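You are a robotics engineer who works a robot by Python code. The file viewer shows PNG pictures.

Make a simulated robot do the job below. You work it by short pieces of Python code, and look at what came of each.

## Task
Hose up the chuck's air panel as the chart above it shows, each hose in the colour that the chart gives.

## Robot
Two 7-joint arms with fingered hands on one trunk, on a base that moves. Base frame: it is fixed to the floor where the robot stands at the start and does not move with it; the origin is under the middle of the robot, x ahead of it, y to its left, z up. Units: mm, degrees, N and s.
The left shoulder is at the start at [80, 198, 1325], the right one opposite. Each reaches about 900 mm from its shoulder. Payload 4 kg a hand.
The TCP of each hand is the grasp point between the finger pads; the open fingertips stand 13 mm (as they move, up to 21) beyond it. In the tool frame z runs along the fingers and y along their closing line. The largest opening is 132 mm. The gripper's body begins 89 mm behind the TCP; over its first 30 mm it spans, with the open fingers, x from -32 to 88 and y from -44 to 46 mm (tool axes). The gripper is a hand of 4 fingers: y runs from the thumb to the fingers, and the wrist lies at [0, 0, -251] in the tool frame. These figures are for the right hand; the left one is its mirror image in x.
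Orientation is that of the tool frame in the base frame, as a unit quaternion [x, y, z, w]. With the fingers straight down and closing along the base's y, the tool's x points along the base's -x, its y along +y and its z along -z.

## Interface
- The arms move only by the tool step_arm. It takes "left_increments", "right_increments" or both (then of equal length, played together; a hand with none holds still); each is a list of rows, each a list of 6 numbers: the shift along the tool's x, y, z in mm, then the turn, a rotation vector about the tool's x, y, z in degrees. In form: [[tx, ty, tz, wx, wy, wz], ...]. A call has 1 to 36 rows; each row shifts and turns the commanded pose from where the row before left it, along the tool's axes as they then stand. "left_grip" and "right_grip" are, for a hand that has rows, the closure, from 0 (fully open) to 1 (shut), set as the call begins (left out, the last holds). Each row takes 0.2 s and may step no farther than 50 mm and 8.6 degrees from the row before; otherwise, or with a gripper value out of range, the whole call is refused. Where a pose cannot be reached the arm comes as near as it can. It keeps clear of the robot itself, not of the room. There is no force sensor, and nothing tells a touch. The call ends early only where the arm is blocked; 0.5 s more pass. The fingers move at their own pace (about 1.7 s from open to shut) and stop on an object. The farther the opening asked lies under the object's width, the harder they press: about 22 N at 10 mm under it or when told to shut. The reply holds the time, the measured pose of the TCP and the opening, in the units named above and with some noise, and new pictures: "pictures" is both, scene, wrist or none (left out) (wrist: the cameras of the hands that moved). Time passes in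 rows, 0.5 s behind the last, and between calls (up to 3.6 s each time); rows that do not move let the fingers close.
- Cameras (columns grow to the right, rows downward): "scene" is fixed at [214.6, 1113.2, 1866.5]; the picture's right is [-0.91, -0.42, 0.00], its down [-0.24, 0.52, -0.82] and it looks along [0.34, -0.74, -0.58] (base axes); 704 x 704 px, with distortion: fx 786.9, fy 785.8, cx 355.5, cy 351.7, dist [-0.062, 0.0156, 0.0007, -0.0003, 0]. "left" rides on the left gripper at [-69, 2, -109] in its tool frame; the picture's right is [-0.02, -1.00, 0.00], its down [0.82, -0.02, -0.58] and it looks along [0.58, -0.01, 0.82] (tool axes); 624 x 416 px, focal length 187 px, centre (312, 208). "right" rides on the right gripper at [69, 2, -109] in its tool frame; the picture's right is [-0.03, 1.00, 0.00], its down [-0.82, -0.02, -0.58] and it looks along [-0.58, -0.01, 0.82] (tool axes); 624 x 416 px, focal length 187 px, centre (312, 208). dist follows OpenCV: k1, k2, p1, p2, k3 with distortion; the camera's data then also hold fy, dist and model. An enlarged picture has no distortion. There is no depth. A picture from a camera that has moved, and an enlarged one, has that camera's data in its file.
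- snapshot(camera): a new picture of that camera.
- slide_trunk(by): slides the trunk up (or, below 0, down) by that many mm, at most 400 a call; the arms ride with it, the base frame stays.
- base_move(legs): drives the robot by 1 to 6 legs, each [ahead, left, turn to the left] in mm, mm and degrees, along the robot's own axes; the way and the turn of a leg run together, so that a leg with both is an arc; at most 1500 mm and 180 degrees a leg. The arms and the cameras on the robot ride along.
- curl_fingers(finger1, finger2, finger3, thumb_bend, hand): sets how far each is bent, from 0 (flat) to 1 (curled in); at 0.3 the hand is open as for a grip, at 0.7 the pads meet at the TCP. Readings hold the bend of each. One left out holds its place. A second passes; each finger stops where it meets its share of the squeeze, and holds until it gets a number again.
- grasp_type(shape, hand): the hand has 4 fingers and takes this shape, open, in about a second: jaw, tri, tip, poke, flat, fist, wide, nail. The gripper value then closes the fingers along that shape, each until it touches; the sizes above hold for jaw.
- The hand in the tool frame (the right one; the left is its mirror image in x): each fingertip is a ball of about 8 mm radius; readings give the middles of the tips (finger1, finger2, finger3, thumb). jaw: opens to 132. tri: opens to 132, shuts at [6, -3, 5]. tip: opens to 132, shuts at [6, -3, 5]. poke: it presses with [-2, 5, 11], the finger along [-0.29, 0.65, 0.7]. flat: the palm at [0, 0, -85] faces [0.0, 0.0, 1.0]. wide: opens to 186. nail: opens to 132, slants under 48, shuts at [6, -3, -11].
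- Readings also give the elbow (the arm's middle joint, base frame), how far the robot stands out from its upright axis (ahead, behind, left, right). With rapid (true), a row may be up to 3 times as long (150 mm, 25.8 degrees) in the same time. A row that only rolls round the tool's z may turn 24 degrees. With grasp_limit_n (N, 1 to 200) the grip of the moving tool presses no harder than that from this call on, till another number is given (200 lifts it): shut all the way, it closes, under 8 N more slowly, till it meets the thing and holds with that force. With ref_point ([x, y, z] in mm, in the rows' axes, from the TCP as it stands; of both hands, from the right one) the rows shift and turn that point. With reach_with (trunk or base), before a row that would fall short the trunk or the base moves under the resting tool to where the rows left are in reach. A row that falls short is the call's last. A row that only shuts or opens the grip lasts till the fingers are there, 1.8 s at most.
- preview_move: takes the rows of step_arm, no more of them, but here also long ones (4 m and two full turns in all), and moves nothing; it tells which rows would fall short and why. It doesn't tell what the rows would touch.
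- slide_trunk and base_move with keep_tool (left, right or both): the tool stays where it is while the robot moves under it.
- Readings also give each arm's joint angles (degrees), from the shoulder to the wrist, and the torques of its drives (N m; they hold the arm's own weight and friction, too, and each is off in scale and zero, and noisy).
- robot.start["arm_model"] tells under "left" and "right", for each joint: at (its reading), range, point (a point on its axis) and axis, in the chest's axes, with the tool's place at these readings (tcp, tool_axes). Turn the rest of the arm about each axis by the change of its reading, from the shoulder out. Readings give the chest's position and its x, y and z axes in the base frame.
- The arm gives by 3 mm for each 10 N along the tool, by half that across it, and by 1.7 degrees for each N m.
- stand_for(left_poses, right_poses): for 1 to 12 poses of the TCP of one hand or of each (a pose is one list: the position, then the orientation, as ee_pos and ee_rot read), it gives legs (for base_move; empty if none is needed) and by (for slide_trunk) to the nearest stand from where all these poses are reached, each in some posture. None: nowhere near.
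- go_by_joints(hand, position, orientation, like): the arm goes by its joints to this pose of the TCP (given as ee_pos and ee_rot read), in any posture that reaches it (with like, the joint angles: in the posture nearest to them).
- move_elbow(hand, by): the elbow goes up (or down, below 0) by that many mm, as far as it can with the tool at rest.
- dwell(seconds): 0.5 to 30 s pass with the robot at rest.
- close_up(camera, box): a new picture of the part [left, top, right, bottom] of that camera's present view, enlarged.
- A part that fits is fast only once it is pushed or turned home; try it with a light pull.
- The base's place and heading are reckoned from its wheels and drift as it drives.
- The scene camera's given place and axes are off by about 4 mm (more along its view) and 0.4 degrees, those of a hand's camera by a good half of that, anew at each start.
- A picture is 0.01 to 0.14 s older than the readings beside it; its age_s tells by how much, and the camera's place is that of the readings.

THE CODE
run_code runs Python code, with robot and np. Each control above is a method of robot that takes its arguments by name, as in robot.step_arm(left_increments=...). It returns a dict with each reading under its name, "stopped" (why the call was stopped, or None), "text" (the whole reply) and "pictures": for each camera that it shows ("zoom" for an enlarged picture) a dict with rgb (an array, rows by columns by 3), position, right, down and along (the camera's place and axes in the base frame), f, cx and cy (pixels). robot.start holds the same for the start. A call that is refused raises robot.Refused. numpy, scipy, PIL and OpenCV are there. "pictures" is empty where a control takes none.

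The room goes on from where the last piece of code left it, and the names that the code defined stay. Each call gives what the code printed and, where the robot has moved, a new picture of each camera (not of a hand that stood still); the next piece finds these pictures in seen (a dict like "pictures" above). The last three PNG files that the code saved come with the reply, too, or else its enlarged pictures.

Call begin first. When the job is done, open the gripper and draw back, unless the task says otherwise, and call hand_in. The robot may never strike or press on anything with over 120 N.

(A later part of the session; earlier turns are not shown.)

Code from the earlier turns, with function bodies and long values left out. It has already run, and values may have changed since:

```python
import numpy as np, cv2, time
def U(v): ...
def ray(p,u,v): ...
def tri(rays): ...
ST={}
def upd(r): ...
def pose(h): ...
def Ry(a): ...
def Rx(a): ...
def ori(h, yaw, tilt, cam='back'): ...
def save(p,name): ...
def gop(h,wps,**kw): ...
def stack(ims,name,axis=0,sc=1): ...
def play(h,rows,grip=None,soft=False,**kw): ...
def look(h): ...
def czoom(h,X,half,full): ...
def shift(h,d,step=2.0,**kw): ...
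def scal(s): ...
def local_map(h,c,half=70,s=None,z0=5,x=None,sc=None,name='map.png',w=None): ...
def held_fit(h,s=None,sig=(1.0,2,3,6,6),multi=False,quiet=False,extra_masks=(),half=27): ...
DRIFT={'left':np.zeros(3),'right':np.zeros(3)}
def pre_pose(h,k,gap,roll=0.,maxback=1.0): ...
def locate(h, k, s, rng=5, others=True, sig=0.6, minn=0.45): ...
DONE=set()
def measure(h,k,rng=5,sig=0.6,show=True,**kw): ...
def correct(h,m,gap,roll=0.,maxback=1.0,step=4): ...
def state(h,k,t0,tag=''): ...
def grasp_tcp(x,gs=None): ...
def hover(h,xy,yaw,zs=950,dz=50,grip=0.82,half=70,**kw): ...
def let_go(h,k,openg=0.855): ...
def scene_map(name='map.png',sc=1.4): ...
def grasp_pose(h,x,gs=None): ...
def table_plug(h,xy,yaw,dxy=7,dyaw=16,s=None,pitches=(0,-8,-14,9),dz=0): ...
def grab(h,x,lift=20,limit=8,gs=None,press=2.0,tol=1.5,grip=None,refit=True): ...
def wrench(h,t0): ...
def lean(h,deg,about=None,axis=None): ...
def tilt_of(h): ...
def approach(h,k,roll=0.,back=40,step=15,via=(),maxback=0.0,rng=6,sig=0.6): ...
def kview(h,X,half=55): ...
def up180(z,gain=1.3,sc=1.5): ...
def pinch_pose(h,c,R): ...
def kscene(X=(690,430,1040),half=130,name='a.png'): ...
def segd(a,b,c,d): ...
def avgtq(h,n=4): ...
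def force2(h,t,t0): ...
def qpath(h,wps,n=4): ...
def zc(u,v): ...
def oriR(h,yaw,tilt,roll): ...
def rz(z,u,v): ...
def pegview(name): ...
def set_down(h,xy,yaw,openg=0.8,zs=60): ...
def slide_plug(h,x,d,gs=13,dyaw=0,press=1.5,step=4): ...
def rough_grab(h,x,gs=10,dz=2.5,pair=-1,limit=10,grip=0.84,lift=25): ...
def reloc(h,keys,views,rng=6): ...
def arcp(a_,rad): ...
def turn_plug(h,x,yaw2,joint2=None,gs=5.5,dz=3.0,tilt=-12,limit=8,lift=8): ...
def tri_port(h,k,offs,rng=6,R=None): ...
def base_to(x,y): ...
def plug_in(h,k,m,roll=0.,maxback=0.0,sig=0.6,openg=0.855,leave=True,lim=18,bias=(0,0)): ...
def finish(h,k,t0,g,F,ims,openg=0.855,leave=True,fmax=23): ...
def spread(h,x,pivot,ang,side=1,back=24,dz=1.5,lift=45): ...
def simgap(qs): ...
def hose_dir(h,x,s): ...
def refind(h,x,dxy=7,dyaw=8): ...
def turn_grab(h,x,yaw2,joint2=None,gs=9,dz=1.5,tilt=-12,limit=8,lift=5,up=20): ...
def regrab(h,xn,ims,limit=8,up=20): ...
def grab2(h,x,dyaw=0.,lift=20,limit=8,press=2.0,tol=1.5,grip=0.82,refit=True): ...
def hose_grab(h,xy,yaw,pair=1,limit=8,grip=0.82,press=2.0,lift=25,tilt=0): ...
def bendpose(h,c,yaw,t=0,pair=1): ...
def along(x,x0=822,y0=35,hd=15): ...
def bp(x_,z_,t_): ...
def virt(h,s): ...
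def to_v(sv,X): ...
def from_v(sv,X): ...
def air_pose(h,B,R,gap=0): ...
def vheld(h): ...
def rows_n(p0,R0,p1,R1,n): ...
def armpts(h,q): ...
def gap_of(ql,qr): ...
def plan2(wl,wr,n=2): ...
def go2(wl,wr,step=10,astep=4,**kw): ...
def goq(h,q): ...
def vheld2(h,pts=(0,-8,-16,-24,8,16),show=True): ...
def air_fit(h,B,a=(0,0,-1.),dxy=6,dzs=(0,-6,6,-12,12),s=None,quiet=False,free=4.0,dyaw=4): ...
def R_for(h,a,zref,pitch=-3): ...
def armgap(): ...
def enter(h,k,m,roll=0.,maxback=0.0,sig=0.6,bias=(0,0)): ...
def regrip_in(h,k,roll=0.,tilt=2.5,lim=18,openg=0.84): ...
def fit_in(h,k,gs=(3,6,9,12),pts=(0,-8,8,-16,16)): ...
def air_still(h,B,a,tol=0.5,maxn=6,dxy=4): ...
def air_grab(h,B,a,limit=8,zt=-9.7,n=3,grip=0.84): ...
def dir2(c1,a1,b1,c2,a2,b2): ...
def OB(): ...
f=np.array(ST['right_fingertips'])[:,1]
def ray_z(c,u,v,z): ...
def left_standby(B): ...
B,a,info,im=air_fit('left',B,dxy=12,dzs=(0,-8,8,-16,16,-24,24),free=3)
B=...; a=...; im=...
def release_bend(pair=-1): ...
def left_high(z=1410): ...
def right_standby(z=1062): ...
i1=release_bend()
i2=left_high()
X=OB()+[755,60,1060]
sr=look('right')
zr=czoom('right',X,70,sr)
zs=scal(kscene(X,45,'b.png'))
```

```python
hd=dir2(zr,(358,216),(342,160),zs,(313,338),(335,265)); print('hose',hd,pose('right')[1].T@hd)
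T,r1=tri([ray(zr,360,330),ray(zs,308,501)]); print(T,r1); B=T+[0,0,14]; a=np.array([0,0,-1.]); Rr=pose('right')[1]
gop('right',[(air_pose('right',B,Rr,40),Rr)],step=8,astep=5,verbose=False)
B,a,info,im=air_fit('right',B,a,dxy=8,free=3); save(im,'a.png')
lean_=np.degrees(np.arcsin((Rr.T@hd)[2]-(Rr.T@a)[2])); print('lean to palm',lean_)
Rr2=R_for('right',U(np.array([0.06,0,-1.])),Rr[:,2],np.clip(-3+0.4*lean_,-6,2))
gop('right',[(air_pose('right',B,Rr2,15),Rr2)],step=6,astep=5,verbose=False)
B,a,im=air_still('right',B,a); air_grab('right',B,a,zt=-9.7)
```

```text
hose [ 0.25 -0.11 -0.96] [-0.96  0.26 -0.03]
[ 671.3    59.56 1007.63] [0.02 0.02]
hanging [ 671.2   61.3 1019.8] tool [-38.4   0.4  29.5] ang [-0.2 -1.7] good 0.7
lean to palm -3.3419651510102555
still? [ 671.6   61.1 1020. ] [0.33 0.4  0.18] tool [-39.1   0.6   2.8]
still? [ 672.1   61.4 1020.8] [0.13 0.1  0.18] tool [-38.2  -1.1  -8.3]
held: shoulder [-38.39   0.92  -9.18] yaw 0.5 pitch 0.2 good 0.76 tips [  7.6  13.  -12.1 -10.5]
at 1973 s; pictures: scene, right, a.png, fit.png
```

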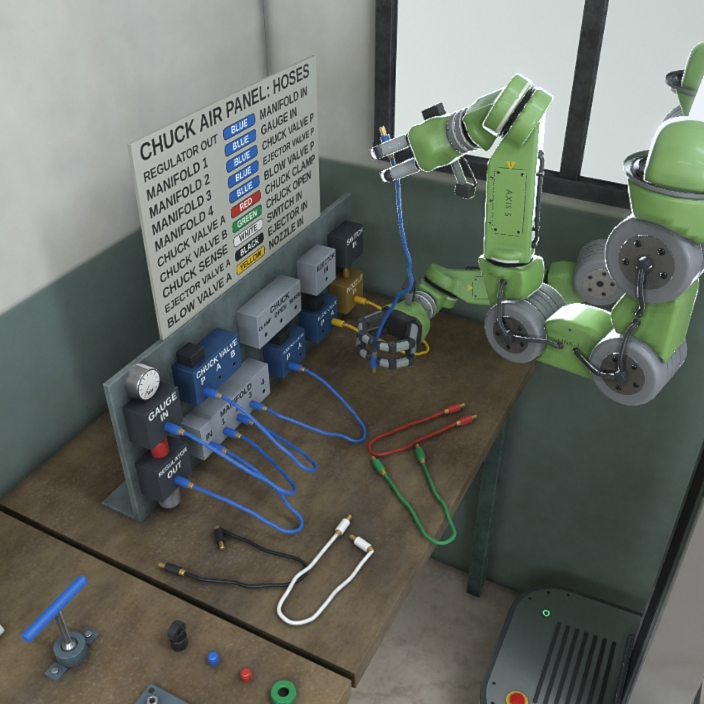

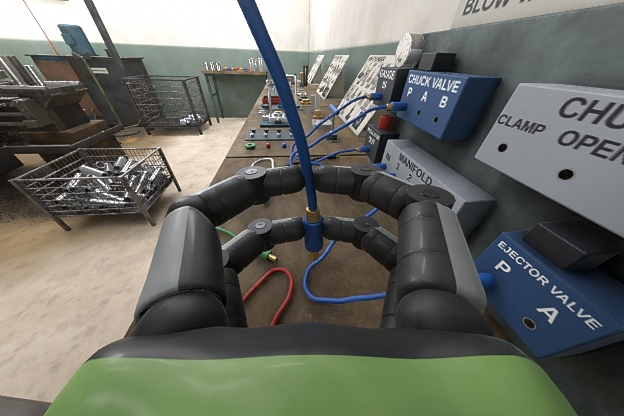

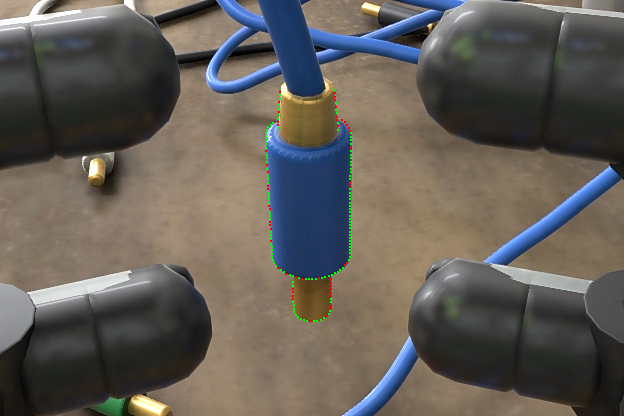

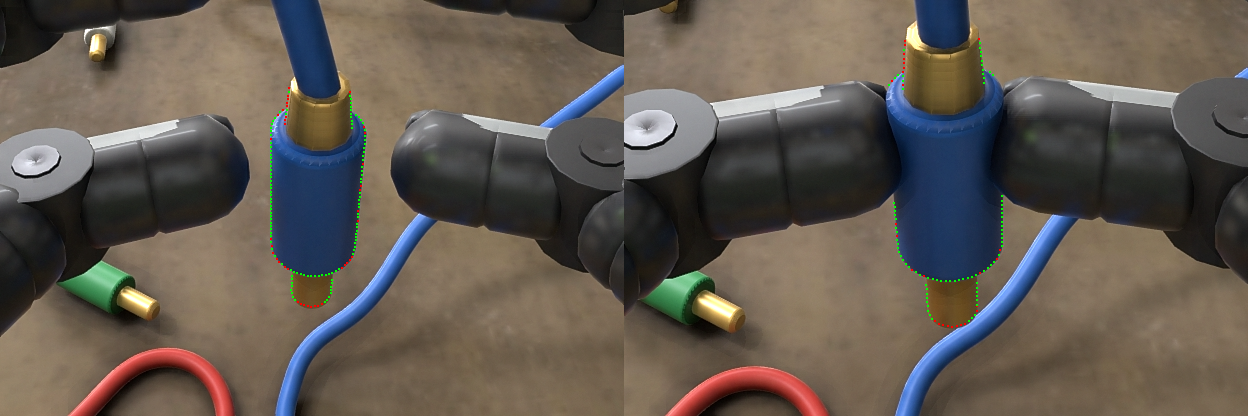

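```python
O=OB()
wl=[(O+[775,60,1290],ori('left',-8,42)),(O+[778,70,1150],ori('left',0,20)),(O+[778,90,1030],ori('left',0,3))]
wr=[(O+[755,-30,1055],ori('right',-80,-45)),(O+[762,-110,1030],ori('right',-35,-2)),(O+[772,-130,1015],ori('right',0,3))]
for a_,b_ in zip(wl,wr): go2([a_],[b_],step=12,astep=5)
base_to(245,15)
held_fit('right'); held_fit('left'); print(armgap())
m=approach('left','M4',roll=14,back=10,step=8,via=[([785,130,990],oriR('left',0,0,12))],rng=8); print(armgap(),ST['left_joint angles'])
kscene(np.array([790,60,1000.]),110,'a.png')
```

```text
off [-0.2  1.8 -2.1] [ 0.1 -1.4 -0.1]
off [ 0.6 -2.3  1.8] [-1.3 -0.1  0.4]
off [-0.1  1.4 -0.8] [ 0.9  1.7 -2.9]
None [244.3, 17.3, -0.5] [ 769.2  122.5 1027. ] [ 763.5  -97.8 1012.8]
held: shoulder [-38.51   0.92  -7.76] yaw 1.1 pitch -1.4 good 0.72 tips [  7.6  13.  -12.1 -10.5]
held: shoulder [ 37.83   1.68 -12.08] yaw -2.2 pitch 4.3 good 0.89 tips [  8.6  12.6 -12.2 -10. ]
(np.float64(220.31136989818725),)
held: shoulder [ 37.49   1.65 -12.5 ] yaw -3.4 pitch 4.8 good 0.77 tips [  8.6  12.6 -12.2 -10. ]
M4 gap 20.9 left -1.65 up -1.92 yaw -1.3 pitch 4.6 seen [('M4', np.float64(1.0), np.float64(3.99))] shift [ 0.07 -1.75  1.51]
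(np.float64(181.31391346656218),) [-15.0, 7.5, 41.0, 50.6, 31.3, -127.5, -31.9]
at 1990 s; pictures: scene, right, left, fit.png, a.png
```

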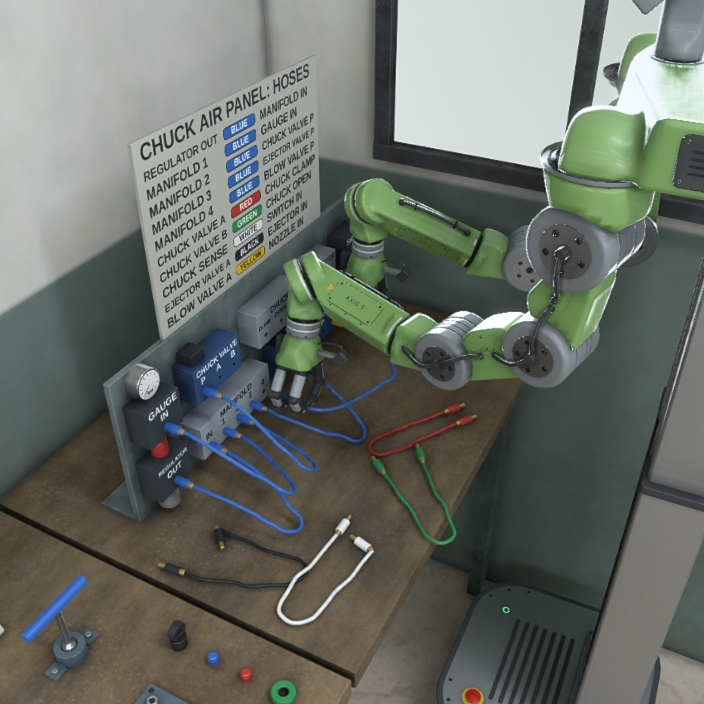

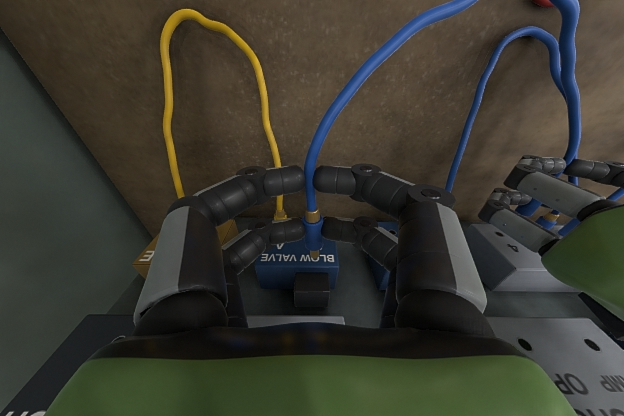

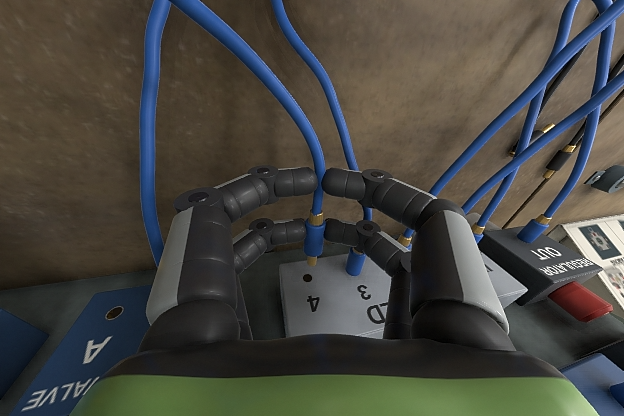

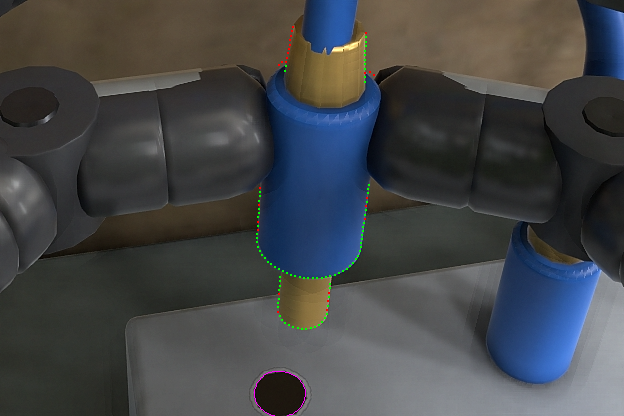

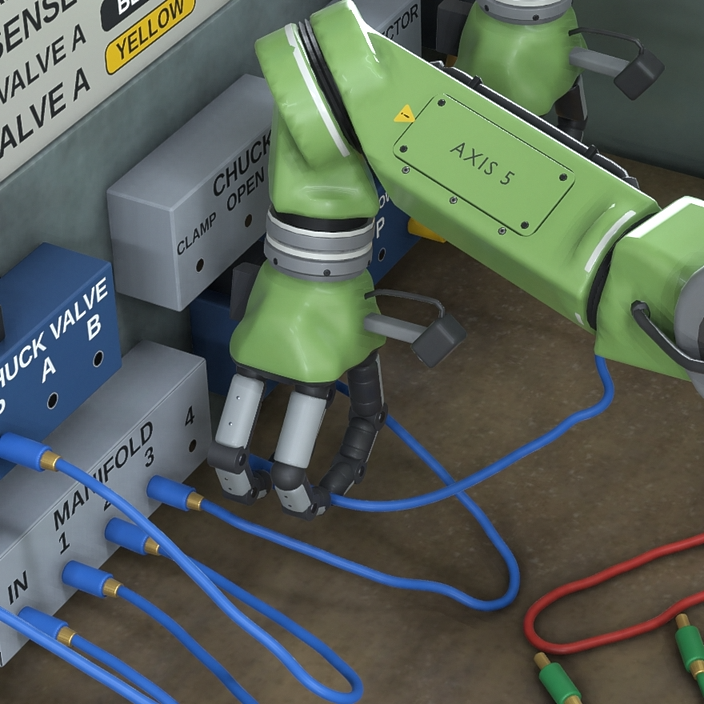

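```python
DRIFT['left']=DRIFT['left']+[0,-1.7,1.2]; DRIFT['right']=DRIFT['right']+[0,-1.5,0]
shift('right',[20,0,-20],step=6)
m=measure('left','M4')
plug_in('left','M4',m,roll=14,openg=0.86); print(DONE); held_fit('right');
```

```text
held: shoulder [ 37.17   1.67 -12.73] yaw -3.3 pitch 4.6 good 0.77 tips [  8.6  12.6 -12.2 -10. ]
M4 gap 20.9 left -1.70 up -1.91 yaw -1.2 pitch 4.4 seen [('M4', np.float64(1.0), np.float64(3.99))] shift [-0.28 -0.05  0.13]
held: shoulder [ 37.2    1.67 -12.73] yaw -3.4 pitch 5.0 good 0.76 tips [  8.6  12.6 -12.2 -10. ]
M4 gap 8.9 left -0.25 up 0.71 yaw -1.3 pitch 4.7 seen [('M4', np.float64(1.0), np.float64(3.98))] shift [-0.16  0.25  0.5 ]
entered to face 9.1 in hand [ 36.5   1.3 -12.3] pitch -2.2 F [ 5.  -0.3  1. ] good 0.67
in to face 6.1 in hand [ 36.2   1.8 -12.4] pitch 1.0 F [9.4 1.7 1. ] good 0.66
push to face 6.4 in hand [ 35.9   1.6 -12.6] pitch 1.2 F [13.7  0.8  0.4] good 0.63
push to face 6.1 in hand [ 35.7   1.6 -12.9] pitch 2.9 F [16.5  1.  -1.3] good 0.64
push to face 5.5 in hand [ 35.5   1.4 -13.1] pitch 3.9 F [18.4  0.8 -0.8] good 0.63
push to face 4.6 in hand [ 35.4   1.6 -13.1] pitch 3.3 F [19.8  0.7 -0.6] good 0.61
push to face -0.2 in hand [ 35.4   1.4 -13. ] pitch 2.8 F [17.5 -0.5 -1.8] good 0.63
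push to face -0.3 in hand [ 35.2   1.6 -13. ] pitch 2.3 F [17.9  0.8 -0.1] good 0.64
ease to face 0.9 in hand [ 35.8   1.8 -12.7] pitch 1.4 F [ 3.5 -0.6  2.4] good 0.64
pull to face 1.0 in hand [ 36.    1.9 -12.3] pitch 1.1 F [-1.7 -0.6  2.7] good 0.63
pull to face 0.8 in hand [ 36.5   2.  -12. ] pitch 0.8 F [-4.2  0.5  1.2] good 0.6
rest to face 0.6 in hand [ 36.5   1.9 -11.9] pitch 0.6 F [-0.7  0.9  0.1] good 0.64
seated M4 [-1.5 -0.  -0.9  0.9 -1.8] 0.64
{'MIN', 'M1', 'GAUGE', 'CVP', 'M3', 'M4', 'M2', 'BVA', 'REG', 'NOZ', 'EVP'}
held: shoulder [-38.61   0.92  -7.42] yaw 1.2 pitch -1.9 good 0.77 tips [  7.6  13.  -12.1 -10.5]
at 2010 s; pictures: scene, right, left, fit.png
```

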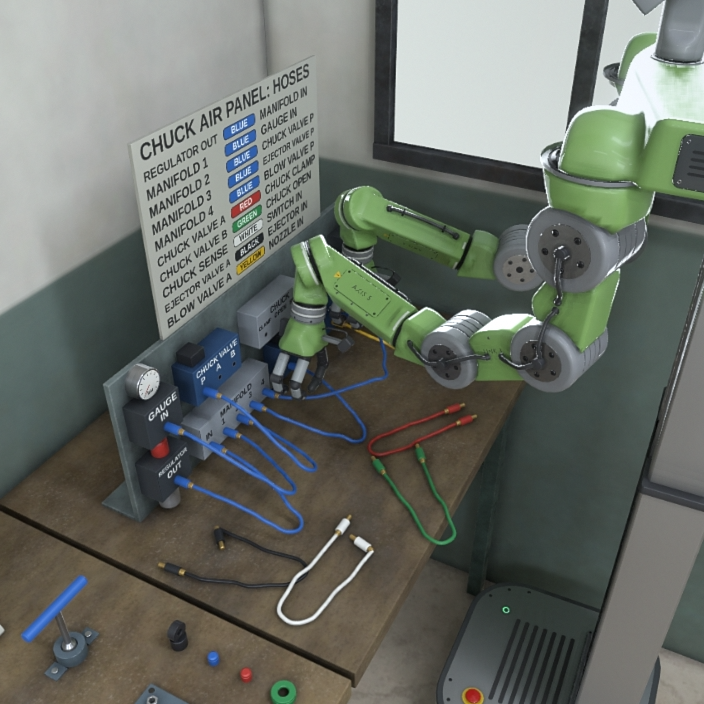

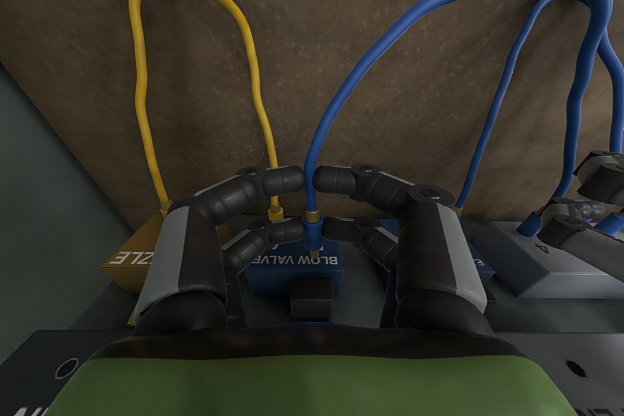

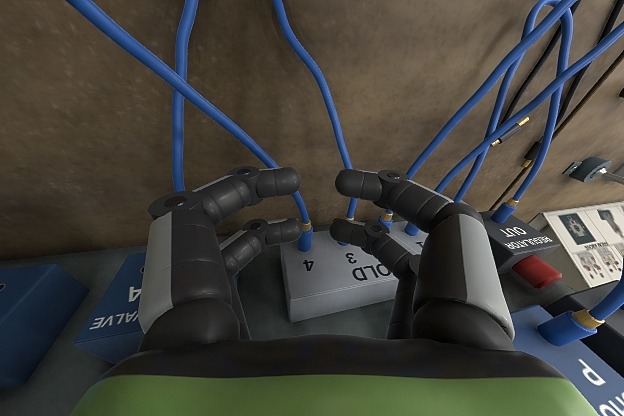

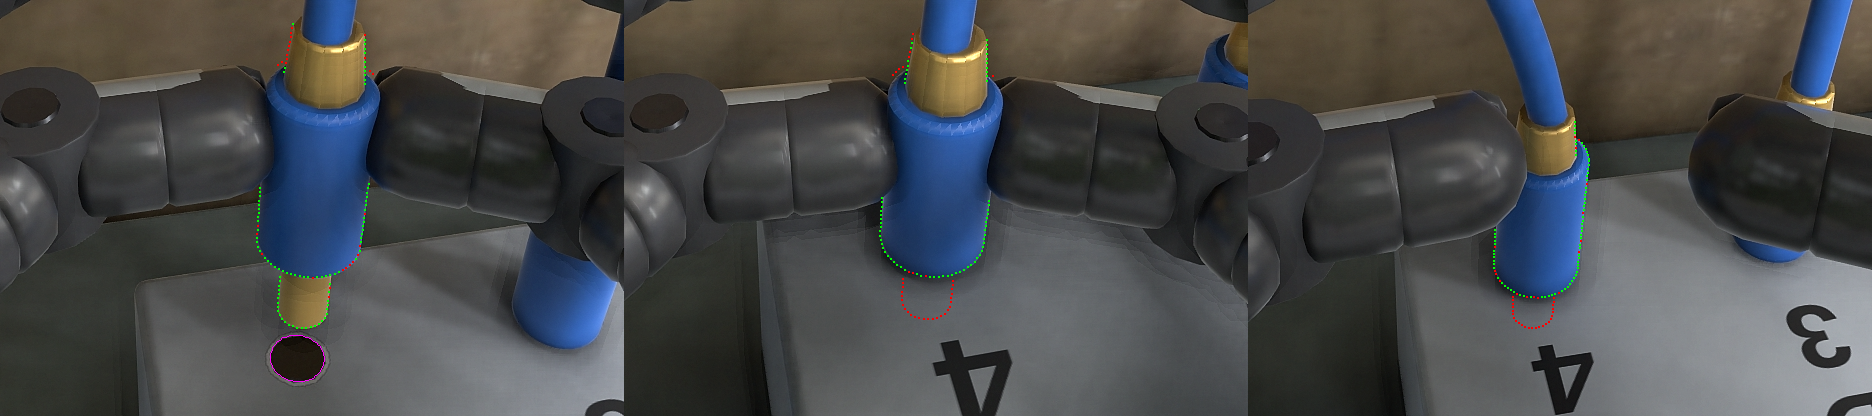

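```python
gop('left',[([780,125,1060],oriR('left',0,6,8)),([765,190,1140],ori('left',0,18))],step=15,astep=5,verbose=False,grip=0.82)
m=approach('right','BVP',roll=-14,back=10,step=8,rng=8); print(armgap(),ST['right_joint angles'])
plug_in('right','BVP',m,roll=-14,openg=0.86,bias=(0,-0.8)); print(DONE)
```

```text
held: shoulder [-38.22   0.96  -7.78] yaw 0.9 pitch -1.3 good 0.71 tips [  7.6  13.  -12.1 -10.5]
BVP gap 22.2 left 1.32 up -1.78 yaw 0.4 pitch 0.6 seen [('BVP', np.float64(1.0), np.float64(3.97))] shift [0.12 0.98 0.98]
(np.float64(225.77930885710916),) [-19.4, 5.8, 43.2, 51.3, 32.5, -129.2, -24.3]
held: shoulder [-37.85   0.94  -8.1 ] yaw 0.9 pitch -1.4 good 0.78 tips [  7.6  13.  -12.1 -10.5]
BVP gap 10.6 left 0.49 up -0.27 yaw -0.1 pitch 0.0 seen [('BVP', np.float64(1.0), np.float64(4.01))] shift [0.01 1.11 0.56]
entered to face 8.7 in hand [-37.1   0.2  -8. ] pitch -1.8 F [3.4 0.7 1.4] good 0.67
in to face 5.3 in hand [-37.1   0.2  -8.5] pitch -0.9 F [4.2 0.1 1.2] good 0.67
push to face 3.9 in hand [-36.4   0.3  -8.7] pitch -1.7 F [7.3 0.1 1.8] good 0.71
push to face 1.3 in hand [-36.3   0.2  -9.1] pitch -1.3 F [7.5 0.4 1.4] good 0.7
push to face 0.3 in hand [-35.9   0.4  -9. ] pitch -2.6 F [9.8 0.4 1.9] good 0.67
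push to face 0.5 in hand [-35.6   0.6  -9.2] pitch -2.5 F [11.2  0.1  2.4] good 0.67
ease to face 0.4 in hand [-35.6   0.7  -9.3] pitch -3.2 F [ 5.5 -0.1  2.3] good 0.67
pull to face 0.7 in hand [-35.8   0.9  -9.1] pitch -4.2 F [0.6 1.4 3. ] good 0.67
pull to face 1.3 in hand [-36.    0.7  -9. ] pitch -4.2 F [-4.1  1.7  1.7] good 0.67
rest to face 1.3 in hand [-35.9   0.5  -8.9] pitch -4.4 F [-0.6  0.9  0.6] good 0.67
seated BVP [-1.3  0.2 -0.3 -1.9 -1.8] 0.64
{'MIN', 'M1', 'GAUGE', 'BVP', 'CVP', 'M3', 'M4', 'M2', 'BVA', 'REG', 'NOZ', 'EVP'}
at 2030 s; pictures: scene, right, left, fit.png
```

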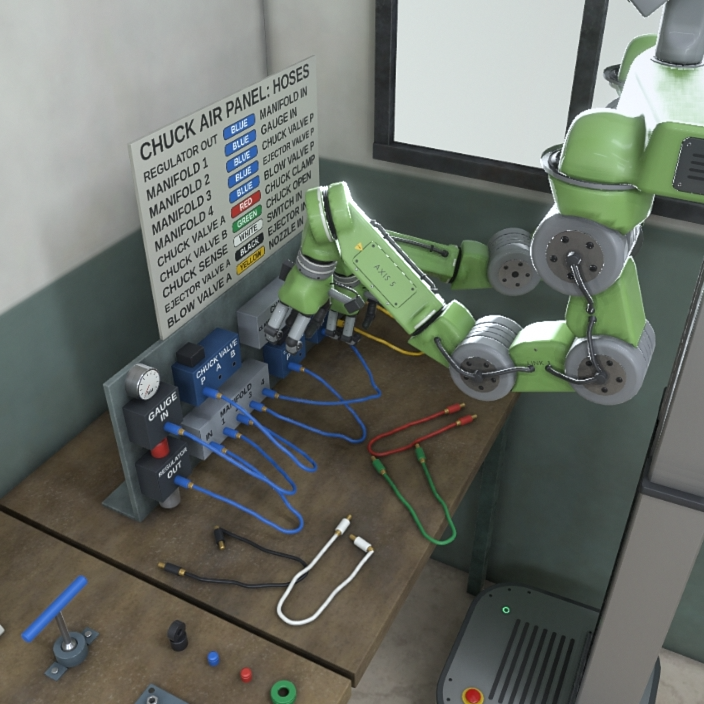

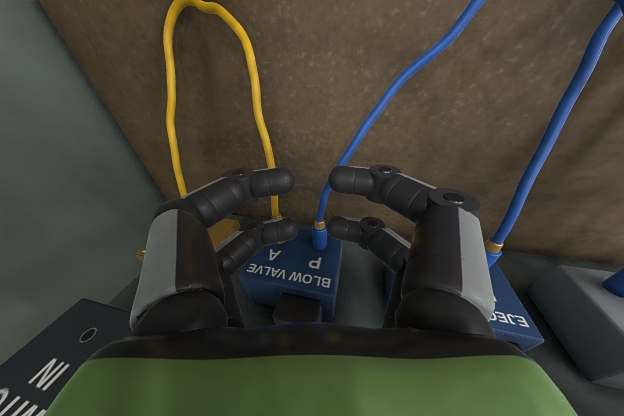

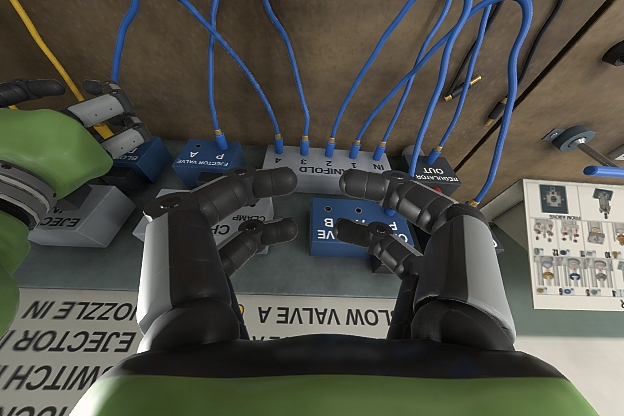

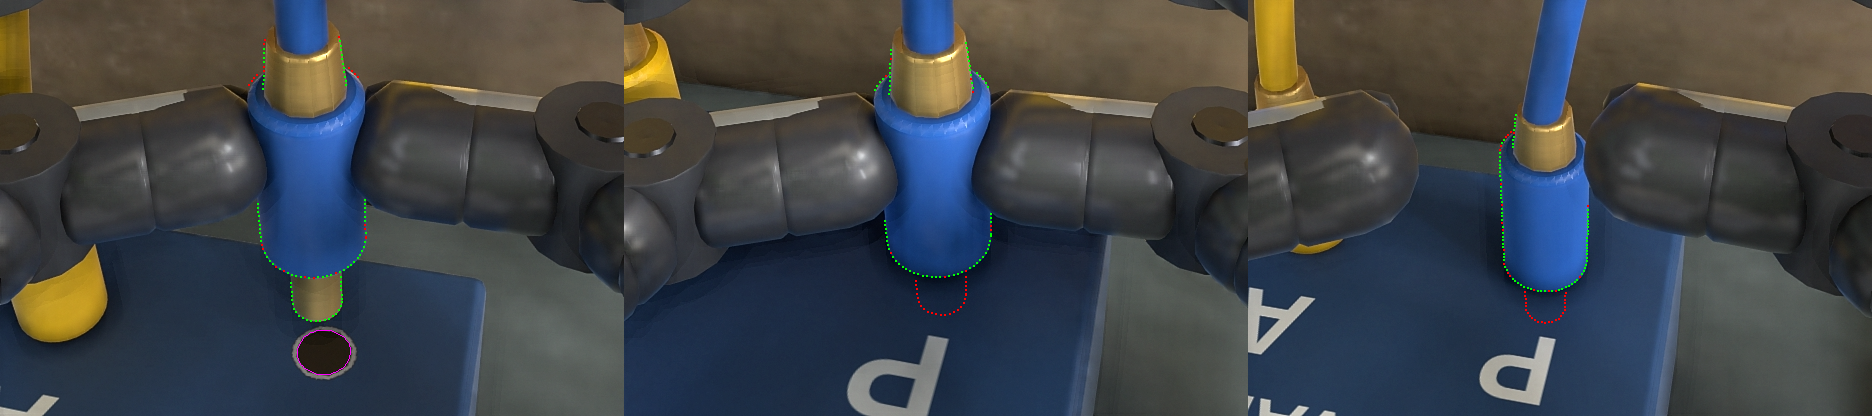

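```python
gop('right',[([780,-85,1040],oriR('right',0,4,-8)),([720,-150,1085],ori('right',0,8))],step=15,astep=5,verbose=False,grip=0.82)
base_to(250,160)
w=[([775,505,1130],ori('left',0,12)),([785,510,1000],ori('left',2,0))]
print(qpath('left',w,2).round(0)); gop('left',w,step=15,astep=5,verbose=False)
s=look('left'); im=local_map('left',(780,490),half=110,s=s,x=None,name='map.png',sc=3.4)
```

```text
None [251.4, 156.5, -1.0] [ 773.2  337.1 1139.8] [ 729.8   -4.5 1086.9]
[[  11.  -16.   77.   68.   65. -151.  -36.    0.]
 [  22.   -8.   74.   60.   69. -153.  -44.    0.]
 [  21.   -2.   61.   59.   61. -147.  -49.    0.]
 [  20.    5.   49.   54.   53. -139.  -54.    0.]]
at 2039 s; pictures: scene, right, left, map.png
```

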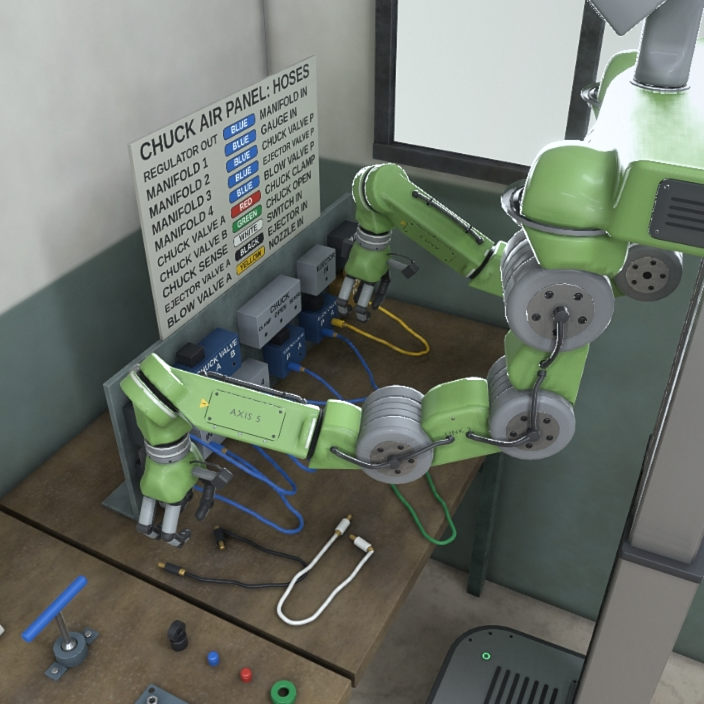

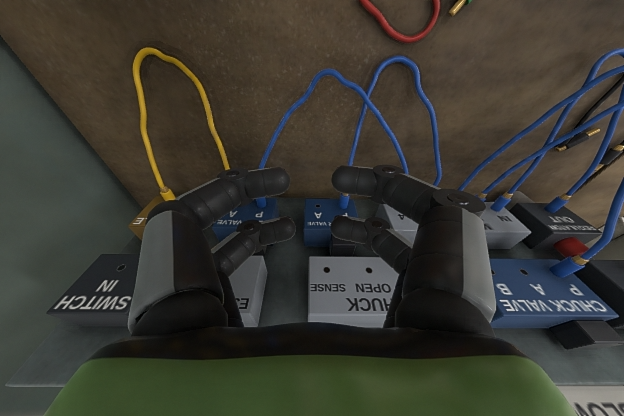

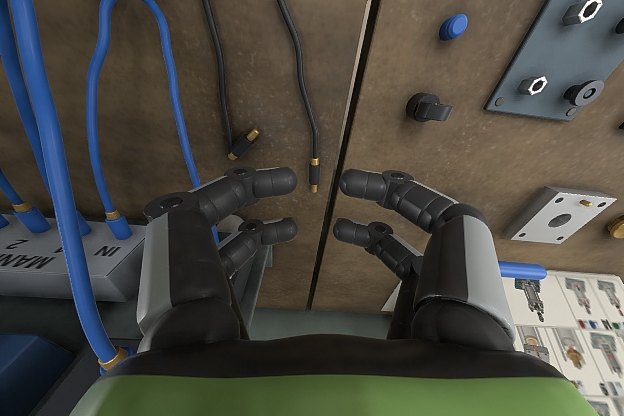

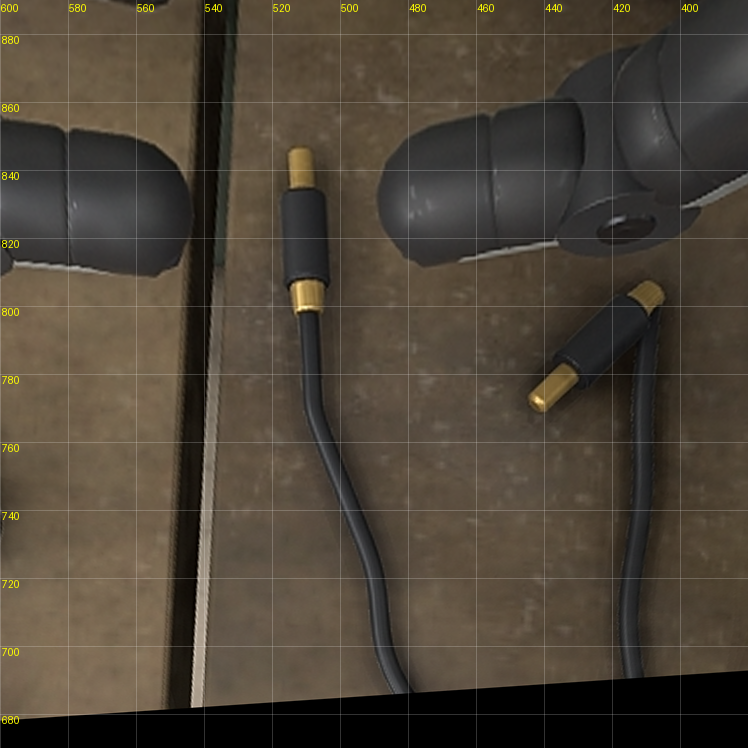

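```python
x,info=hover('left',(821,510.5),3,zs=None,dxy=5)
if info['good']>0.5: grab2('left',x,dyaw=0,grip=0.83)
```

```text
plug [833.08 512.37 888.09   2.83   0.56] good 0.51
refit [831.75 511.3  888.14   2.95   0.21] 0.55
down [ 0.11  1.06 -1.1 ] F [ 1.   0.4 -2.4]
held: shoulder [ 37.92   0.36 -10.75] yaw -0.6 pitch 0.7 good 0.69 tips [  8.   11.3 -14.1  -9.9]
held: shoulder [ 38.38   0.4  -10.03] yaw -0.6 pitch 0.4 good 0.69 tips [  8.   11.3 -13.   -9.9]
at 2046 s; pictures: scene, left, map.png, fit.png
```

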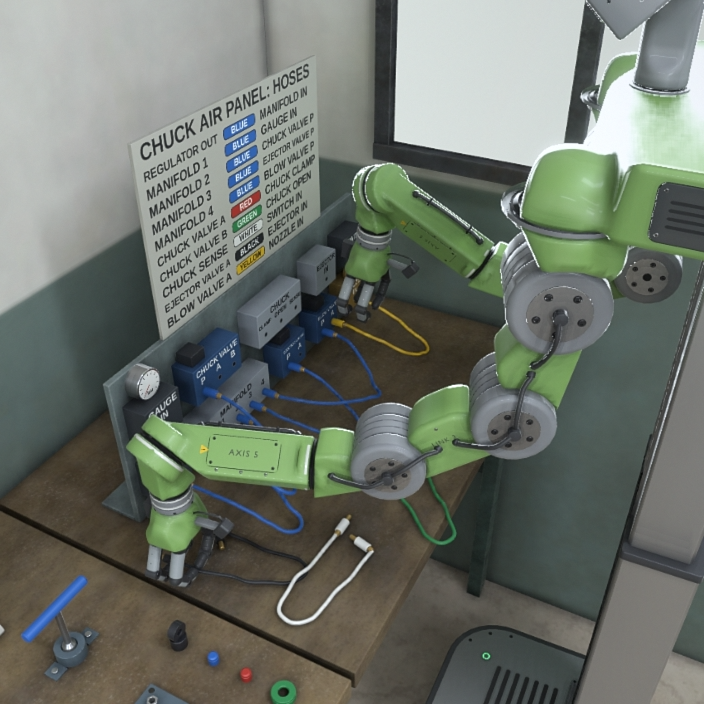

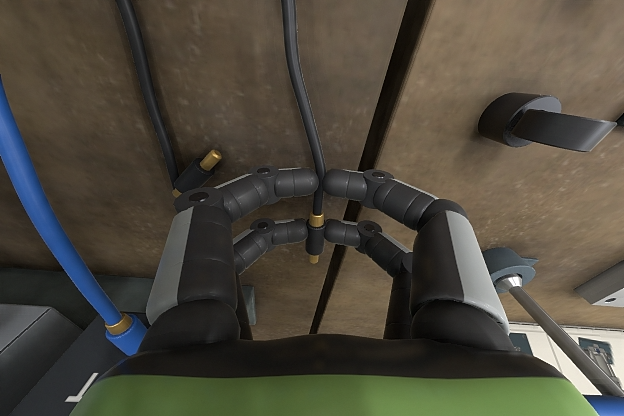

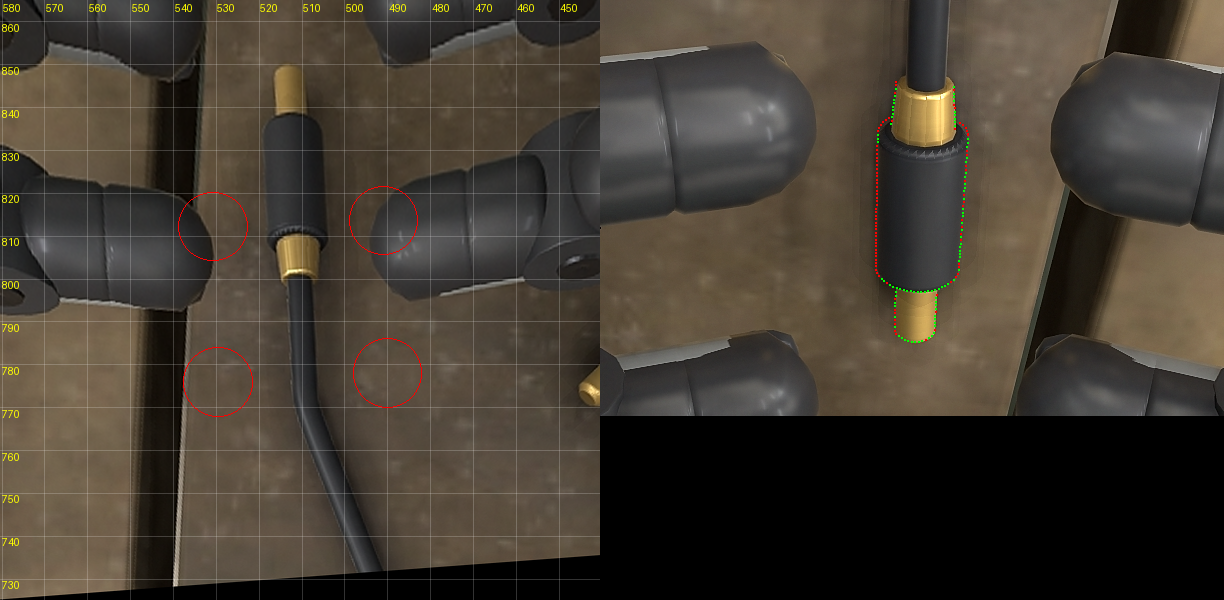

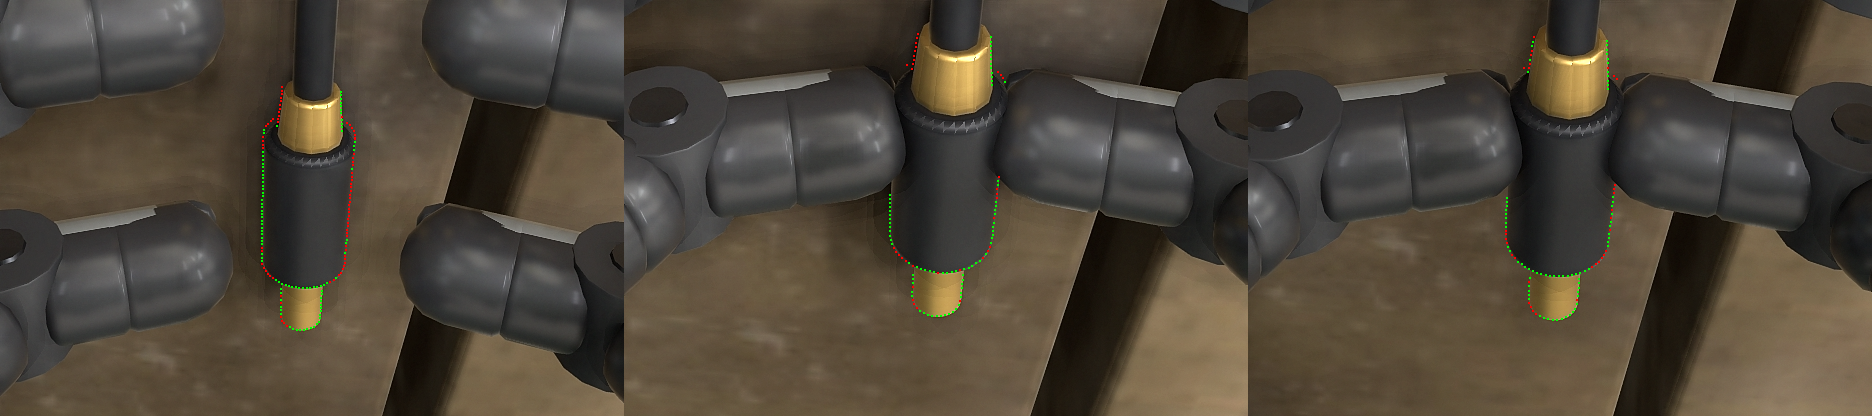

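```python
w=[([818,510,925],ori('left',2,2)),([825,505,990],ori('left',0,6)),([820,503,1080],ori('left',0,15))]
gop('left',w,step=7,astep=3,verbose=False); kscene(np.array([700,450,940.]),110,'a.png'); print(np.array(ST['left_fingertips'])[:,1])
```

```text
[  7.3  11.3 -11.9  -9.9]
at 2053 s; pictures: scene, left, a.png
```

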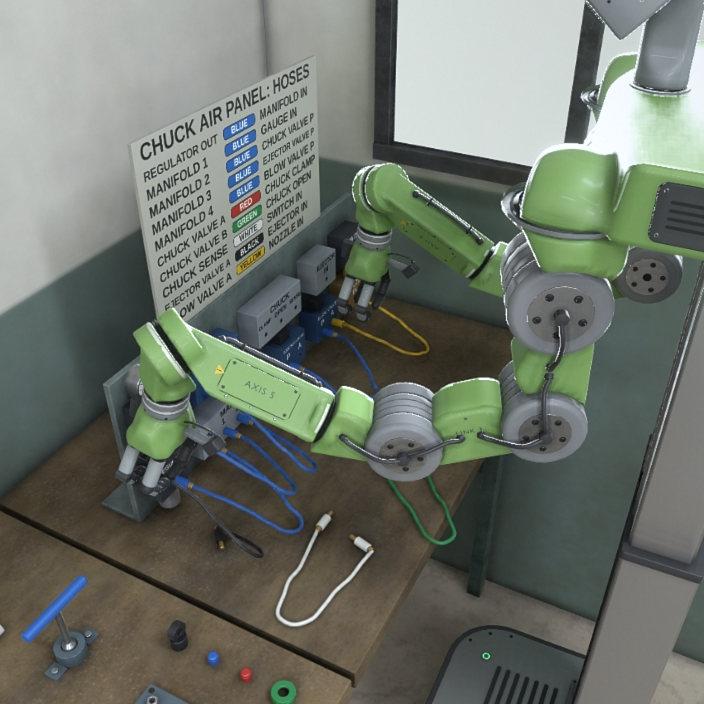

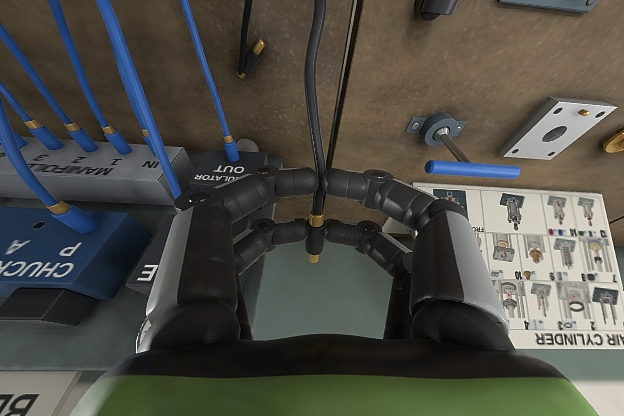

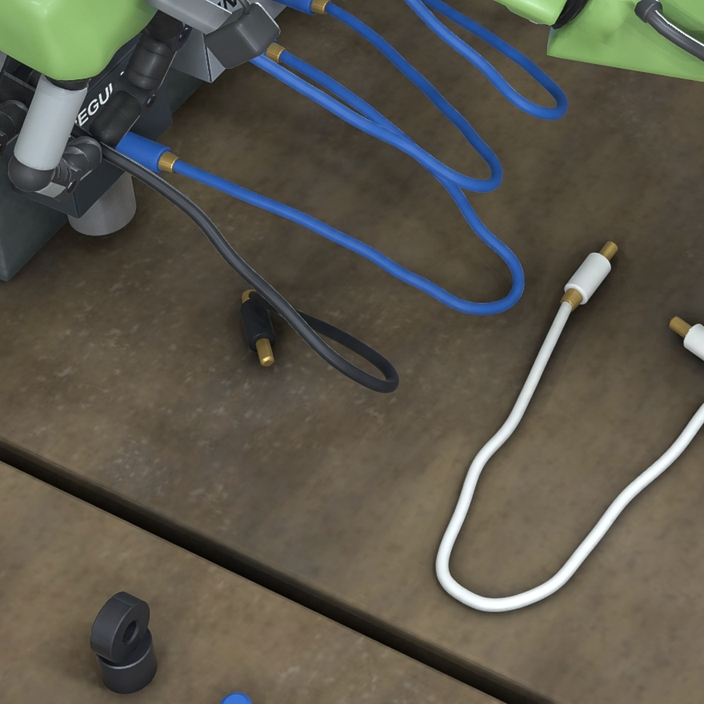

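```python
w=[([812,500,1170],ori('left',0,26)),([805,495,1270],ori('left',0,40)),([785,480,1410],ori('left',0,58))]
print(qpath('left',w,1).round(0)); gop('left',w,step=6,astep=3,verbose=False)
i1=vheld2('left'); upd(robot.dwell(seconds=1)); kscene(np.array([750,450,1100.]),150,'a.png')
def base_slow(x,y,n=3):
    b=np.array(ST['robot x, y, heading'])
    for t in np.linspace(0,1,n+1)[1:]: base_to(b[0]+(x-b[0])*t,b[1]+(y-b[1])*t)
base_slow(130,156,2); print(pose('left')[0],pose('right')[0])
```

```text
[[  23.  -10.   74.   66.   60. -135.  -57.    0.]
 [  25.  -14.   82.   76.   66. -134.  -55.    0.]
 [  29.  -14.   92.   83.   73. -132.  -51.    0.]]
left [39.1  0.4 -8.6] [-0.2 -0.9] 0.84 [  7.3  11.3 -11.3  -9.9]
None [187.8, 159.4, -1.0] [ 715.2  479.6 1413.7] [ 662.1   -5.1 1089.7]
None [131.2, 157.1, -1.0] [ 655.6  477.1 1415.3] [ 602.2  -10.  1089.2]
[ 655.6  477.1 1415.3] [ 602.2  -10.  1089.2]
at 2071 s; pictures: scene, right, left, a.png
```

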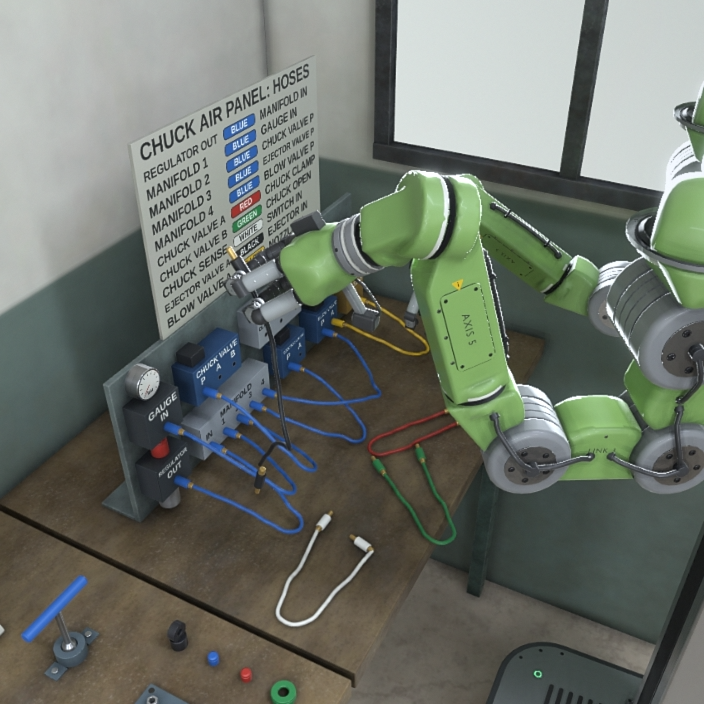

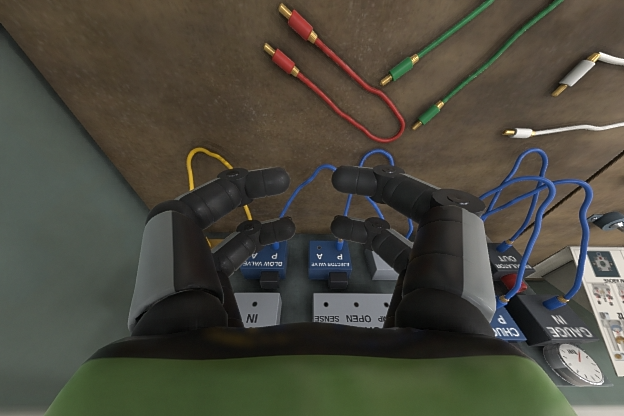

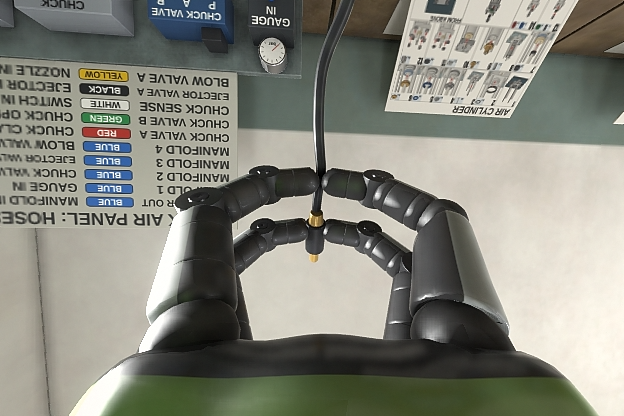

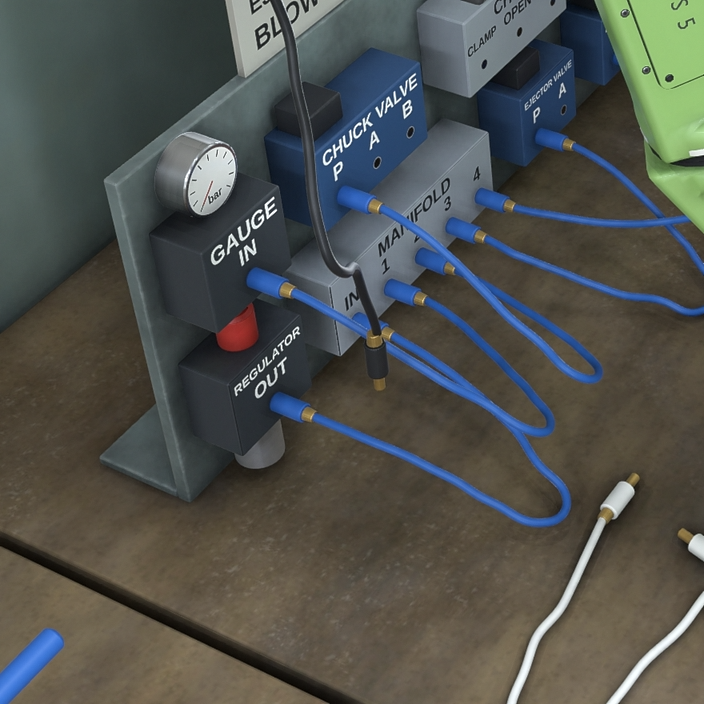

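```python
O=OB(); w=[(O+[765,50,1410],ori('left',-18,60))]
print(qpath('left',w,3).round(0)); gop('left',w,step=7,astep=3,verbose=False)
base_slow(135,10,2)
O=OB(); Rr=ori('right',-100,-88)
w=[(O+[745,-170,1090],Ry(-10)@ori('right',-60,-8)),(O+[752,-120,1085],Ry(-8)@ori('right',-100,-50)),(O+[748,-25,1062],Rr)]
gop('right',w,step=15,astep=6,verbose=False,grip=0.8); upd(robot.dwell(seconds=4))
save(vheld2('left'),'fit.png'); X=O+[755,60,1060]
sr=look('right'); zr=czoom('right',X,70,sr); save(zr,'a.png'); zs=scal(kscene(X,45,'b.png'))
```

```text
[[  17.  -14.   91.   89.   73. -139.  -42.    0.]
 [   2.  -15.   90.   93.   66. -140.  -39.    0.]
 [ -13.  -12.   86.   94.   56. -139.  -38.    0.]]
None [131.7, 79.6, -1.1] [ 652.5  149.7 1407.7] [ 608.4  -86.1 1085.8]
None [134.7, 11.3, -1.7] [ 654.7   74.  1405.9] [ 609.9 -159.4 1086.2]
left [38.6  0.5 -8.3] [-0.3 -2. ] 0.86 [  7.1  11.3 -11.3  -9.9]
at 2103 s; pictures: scene, right, left, fit.png, a.png, b.png
```

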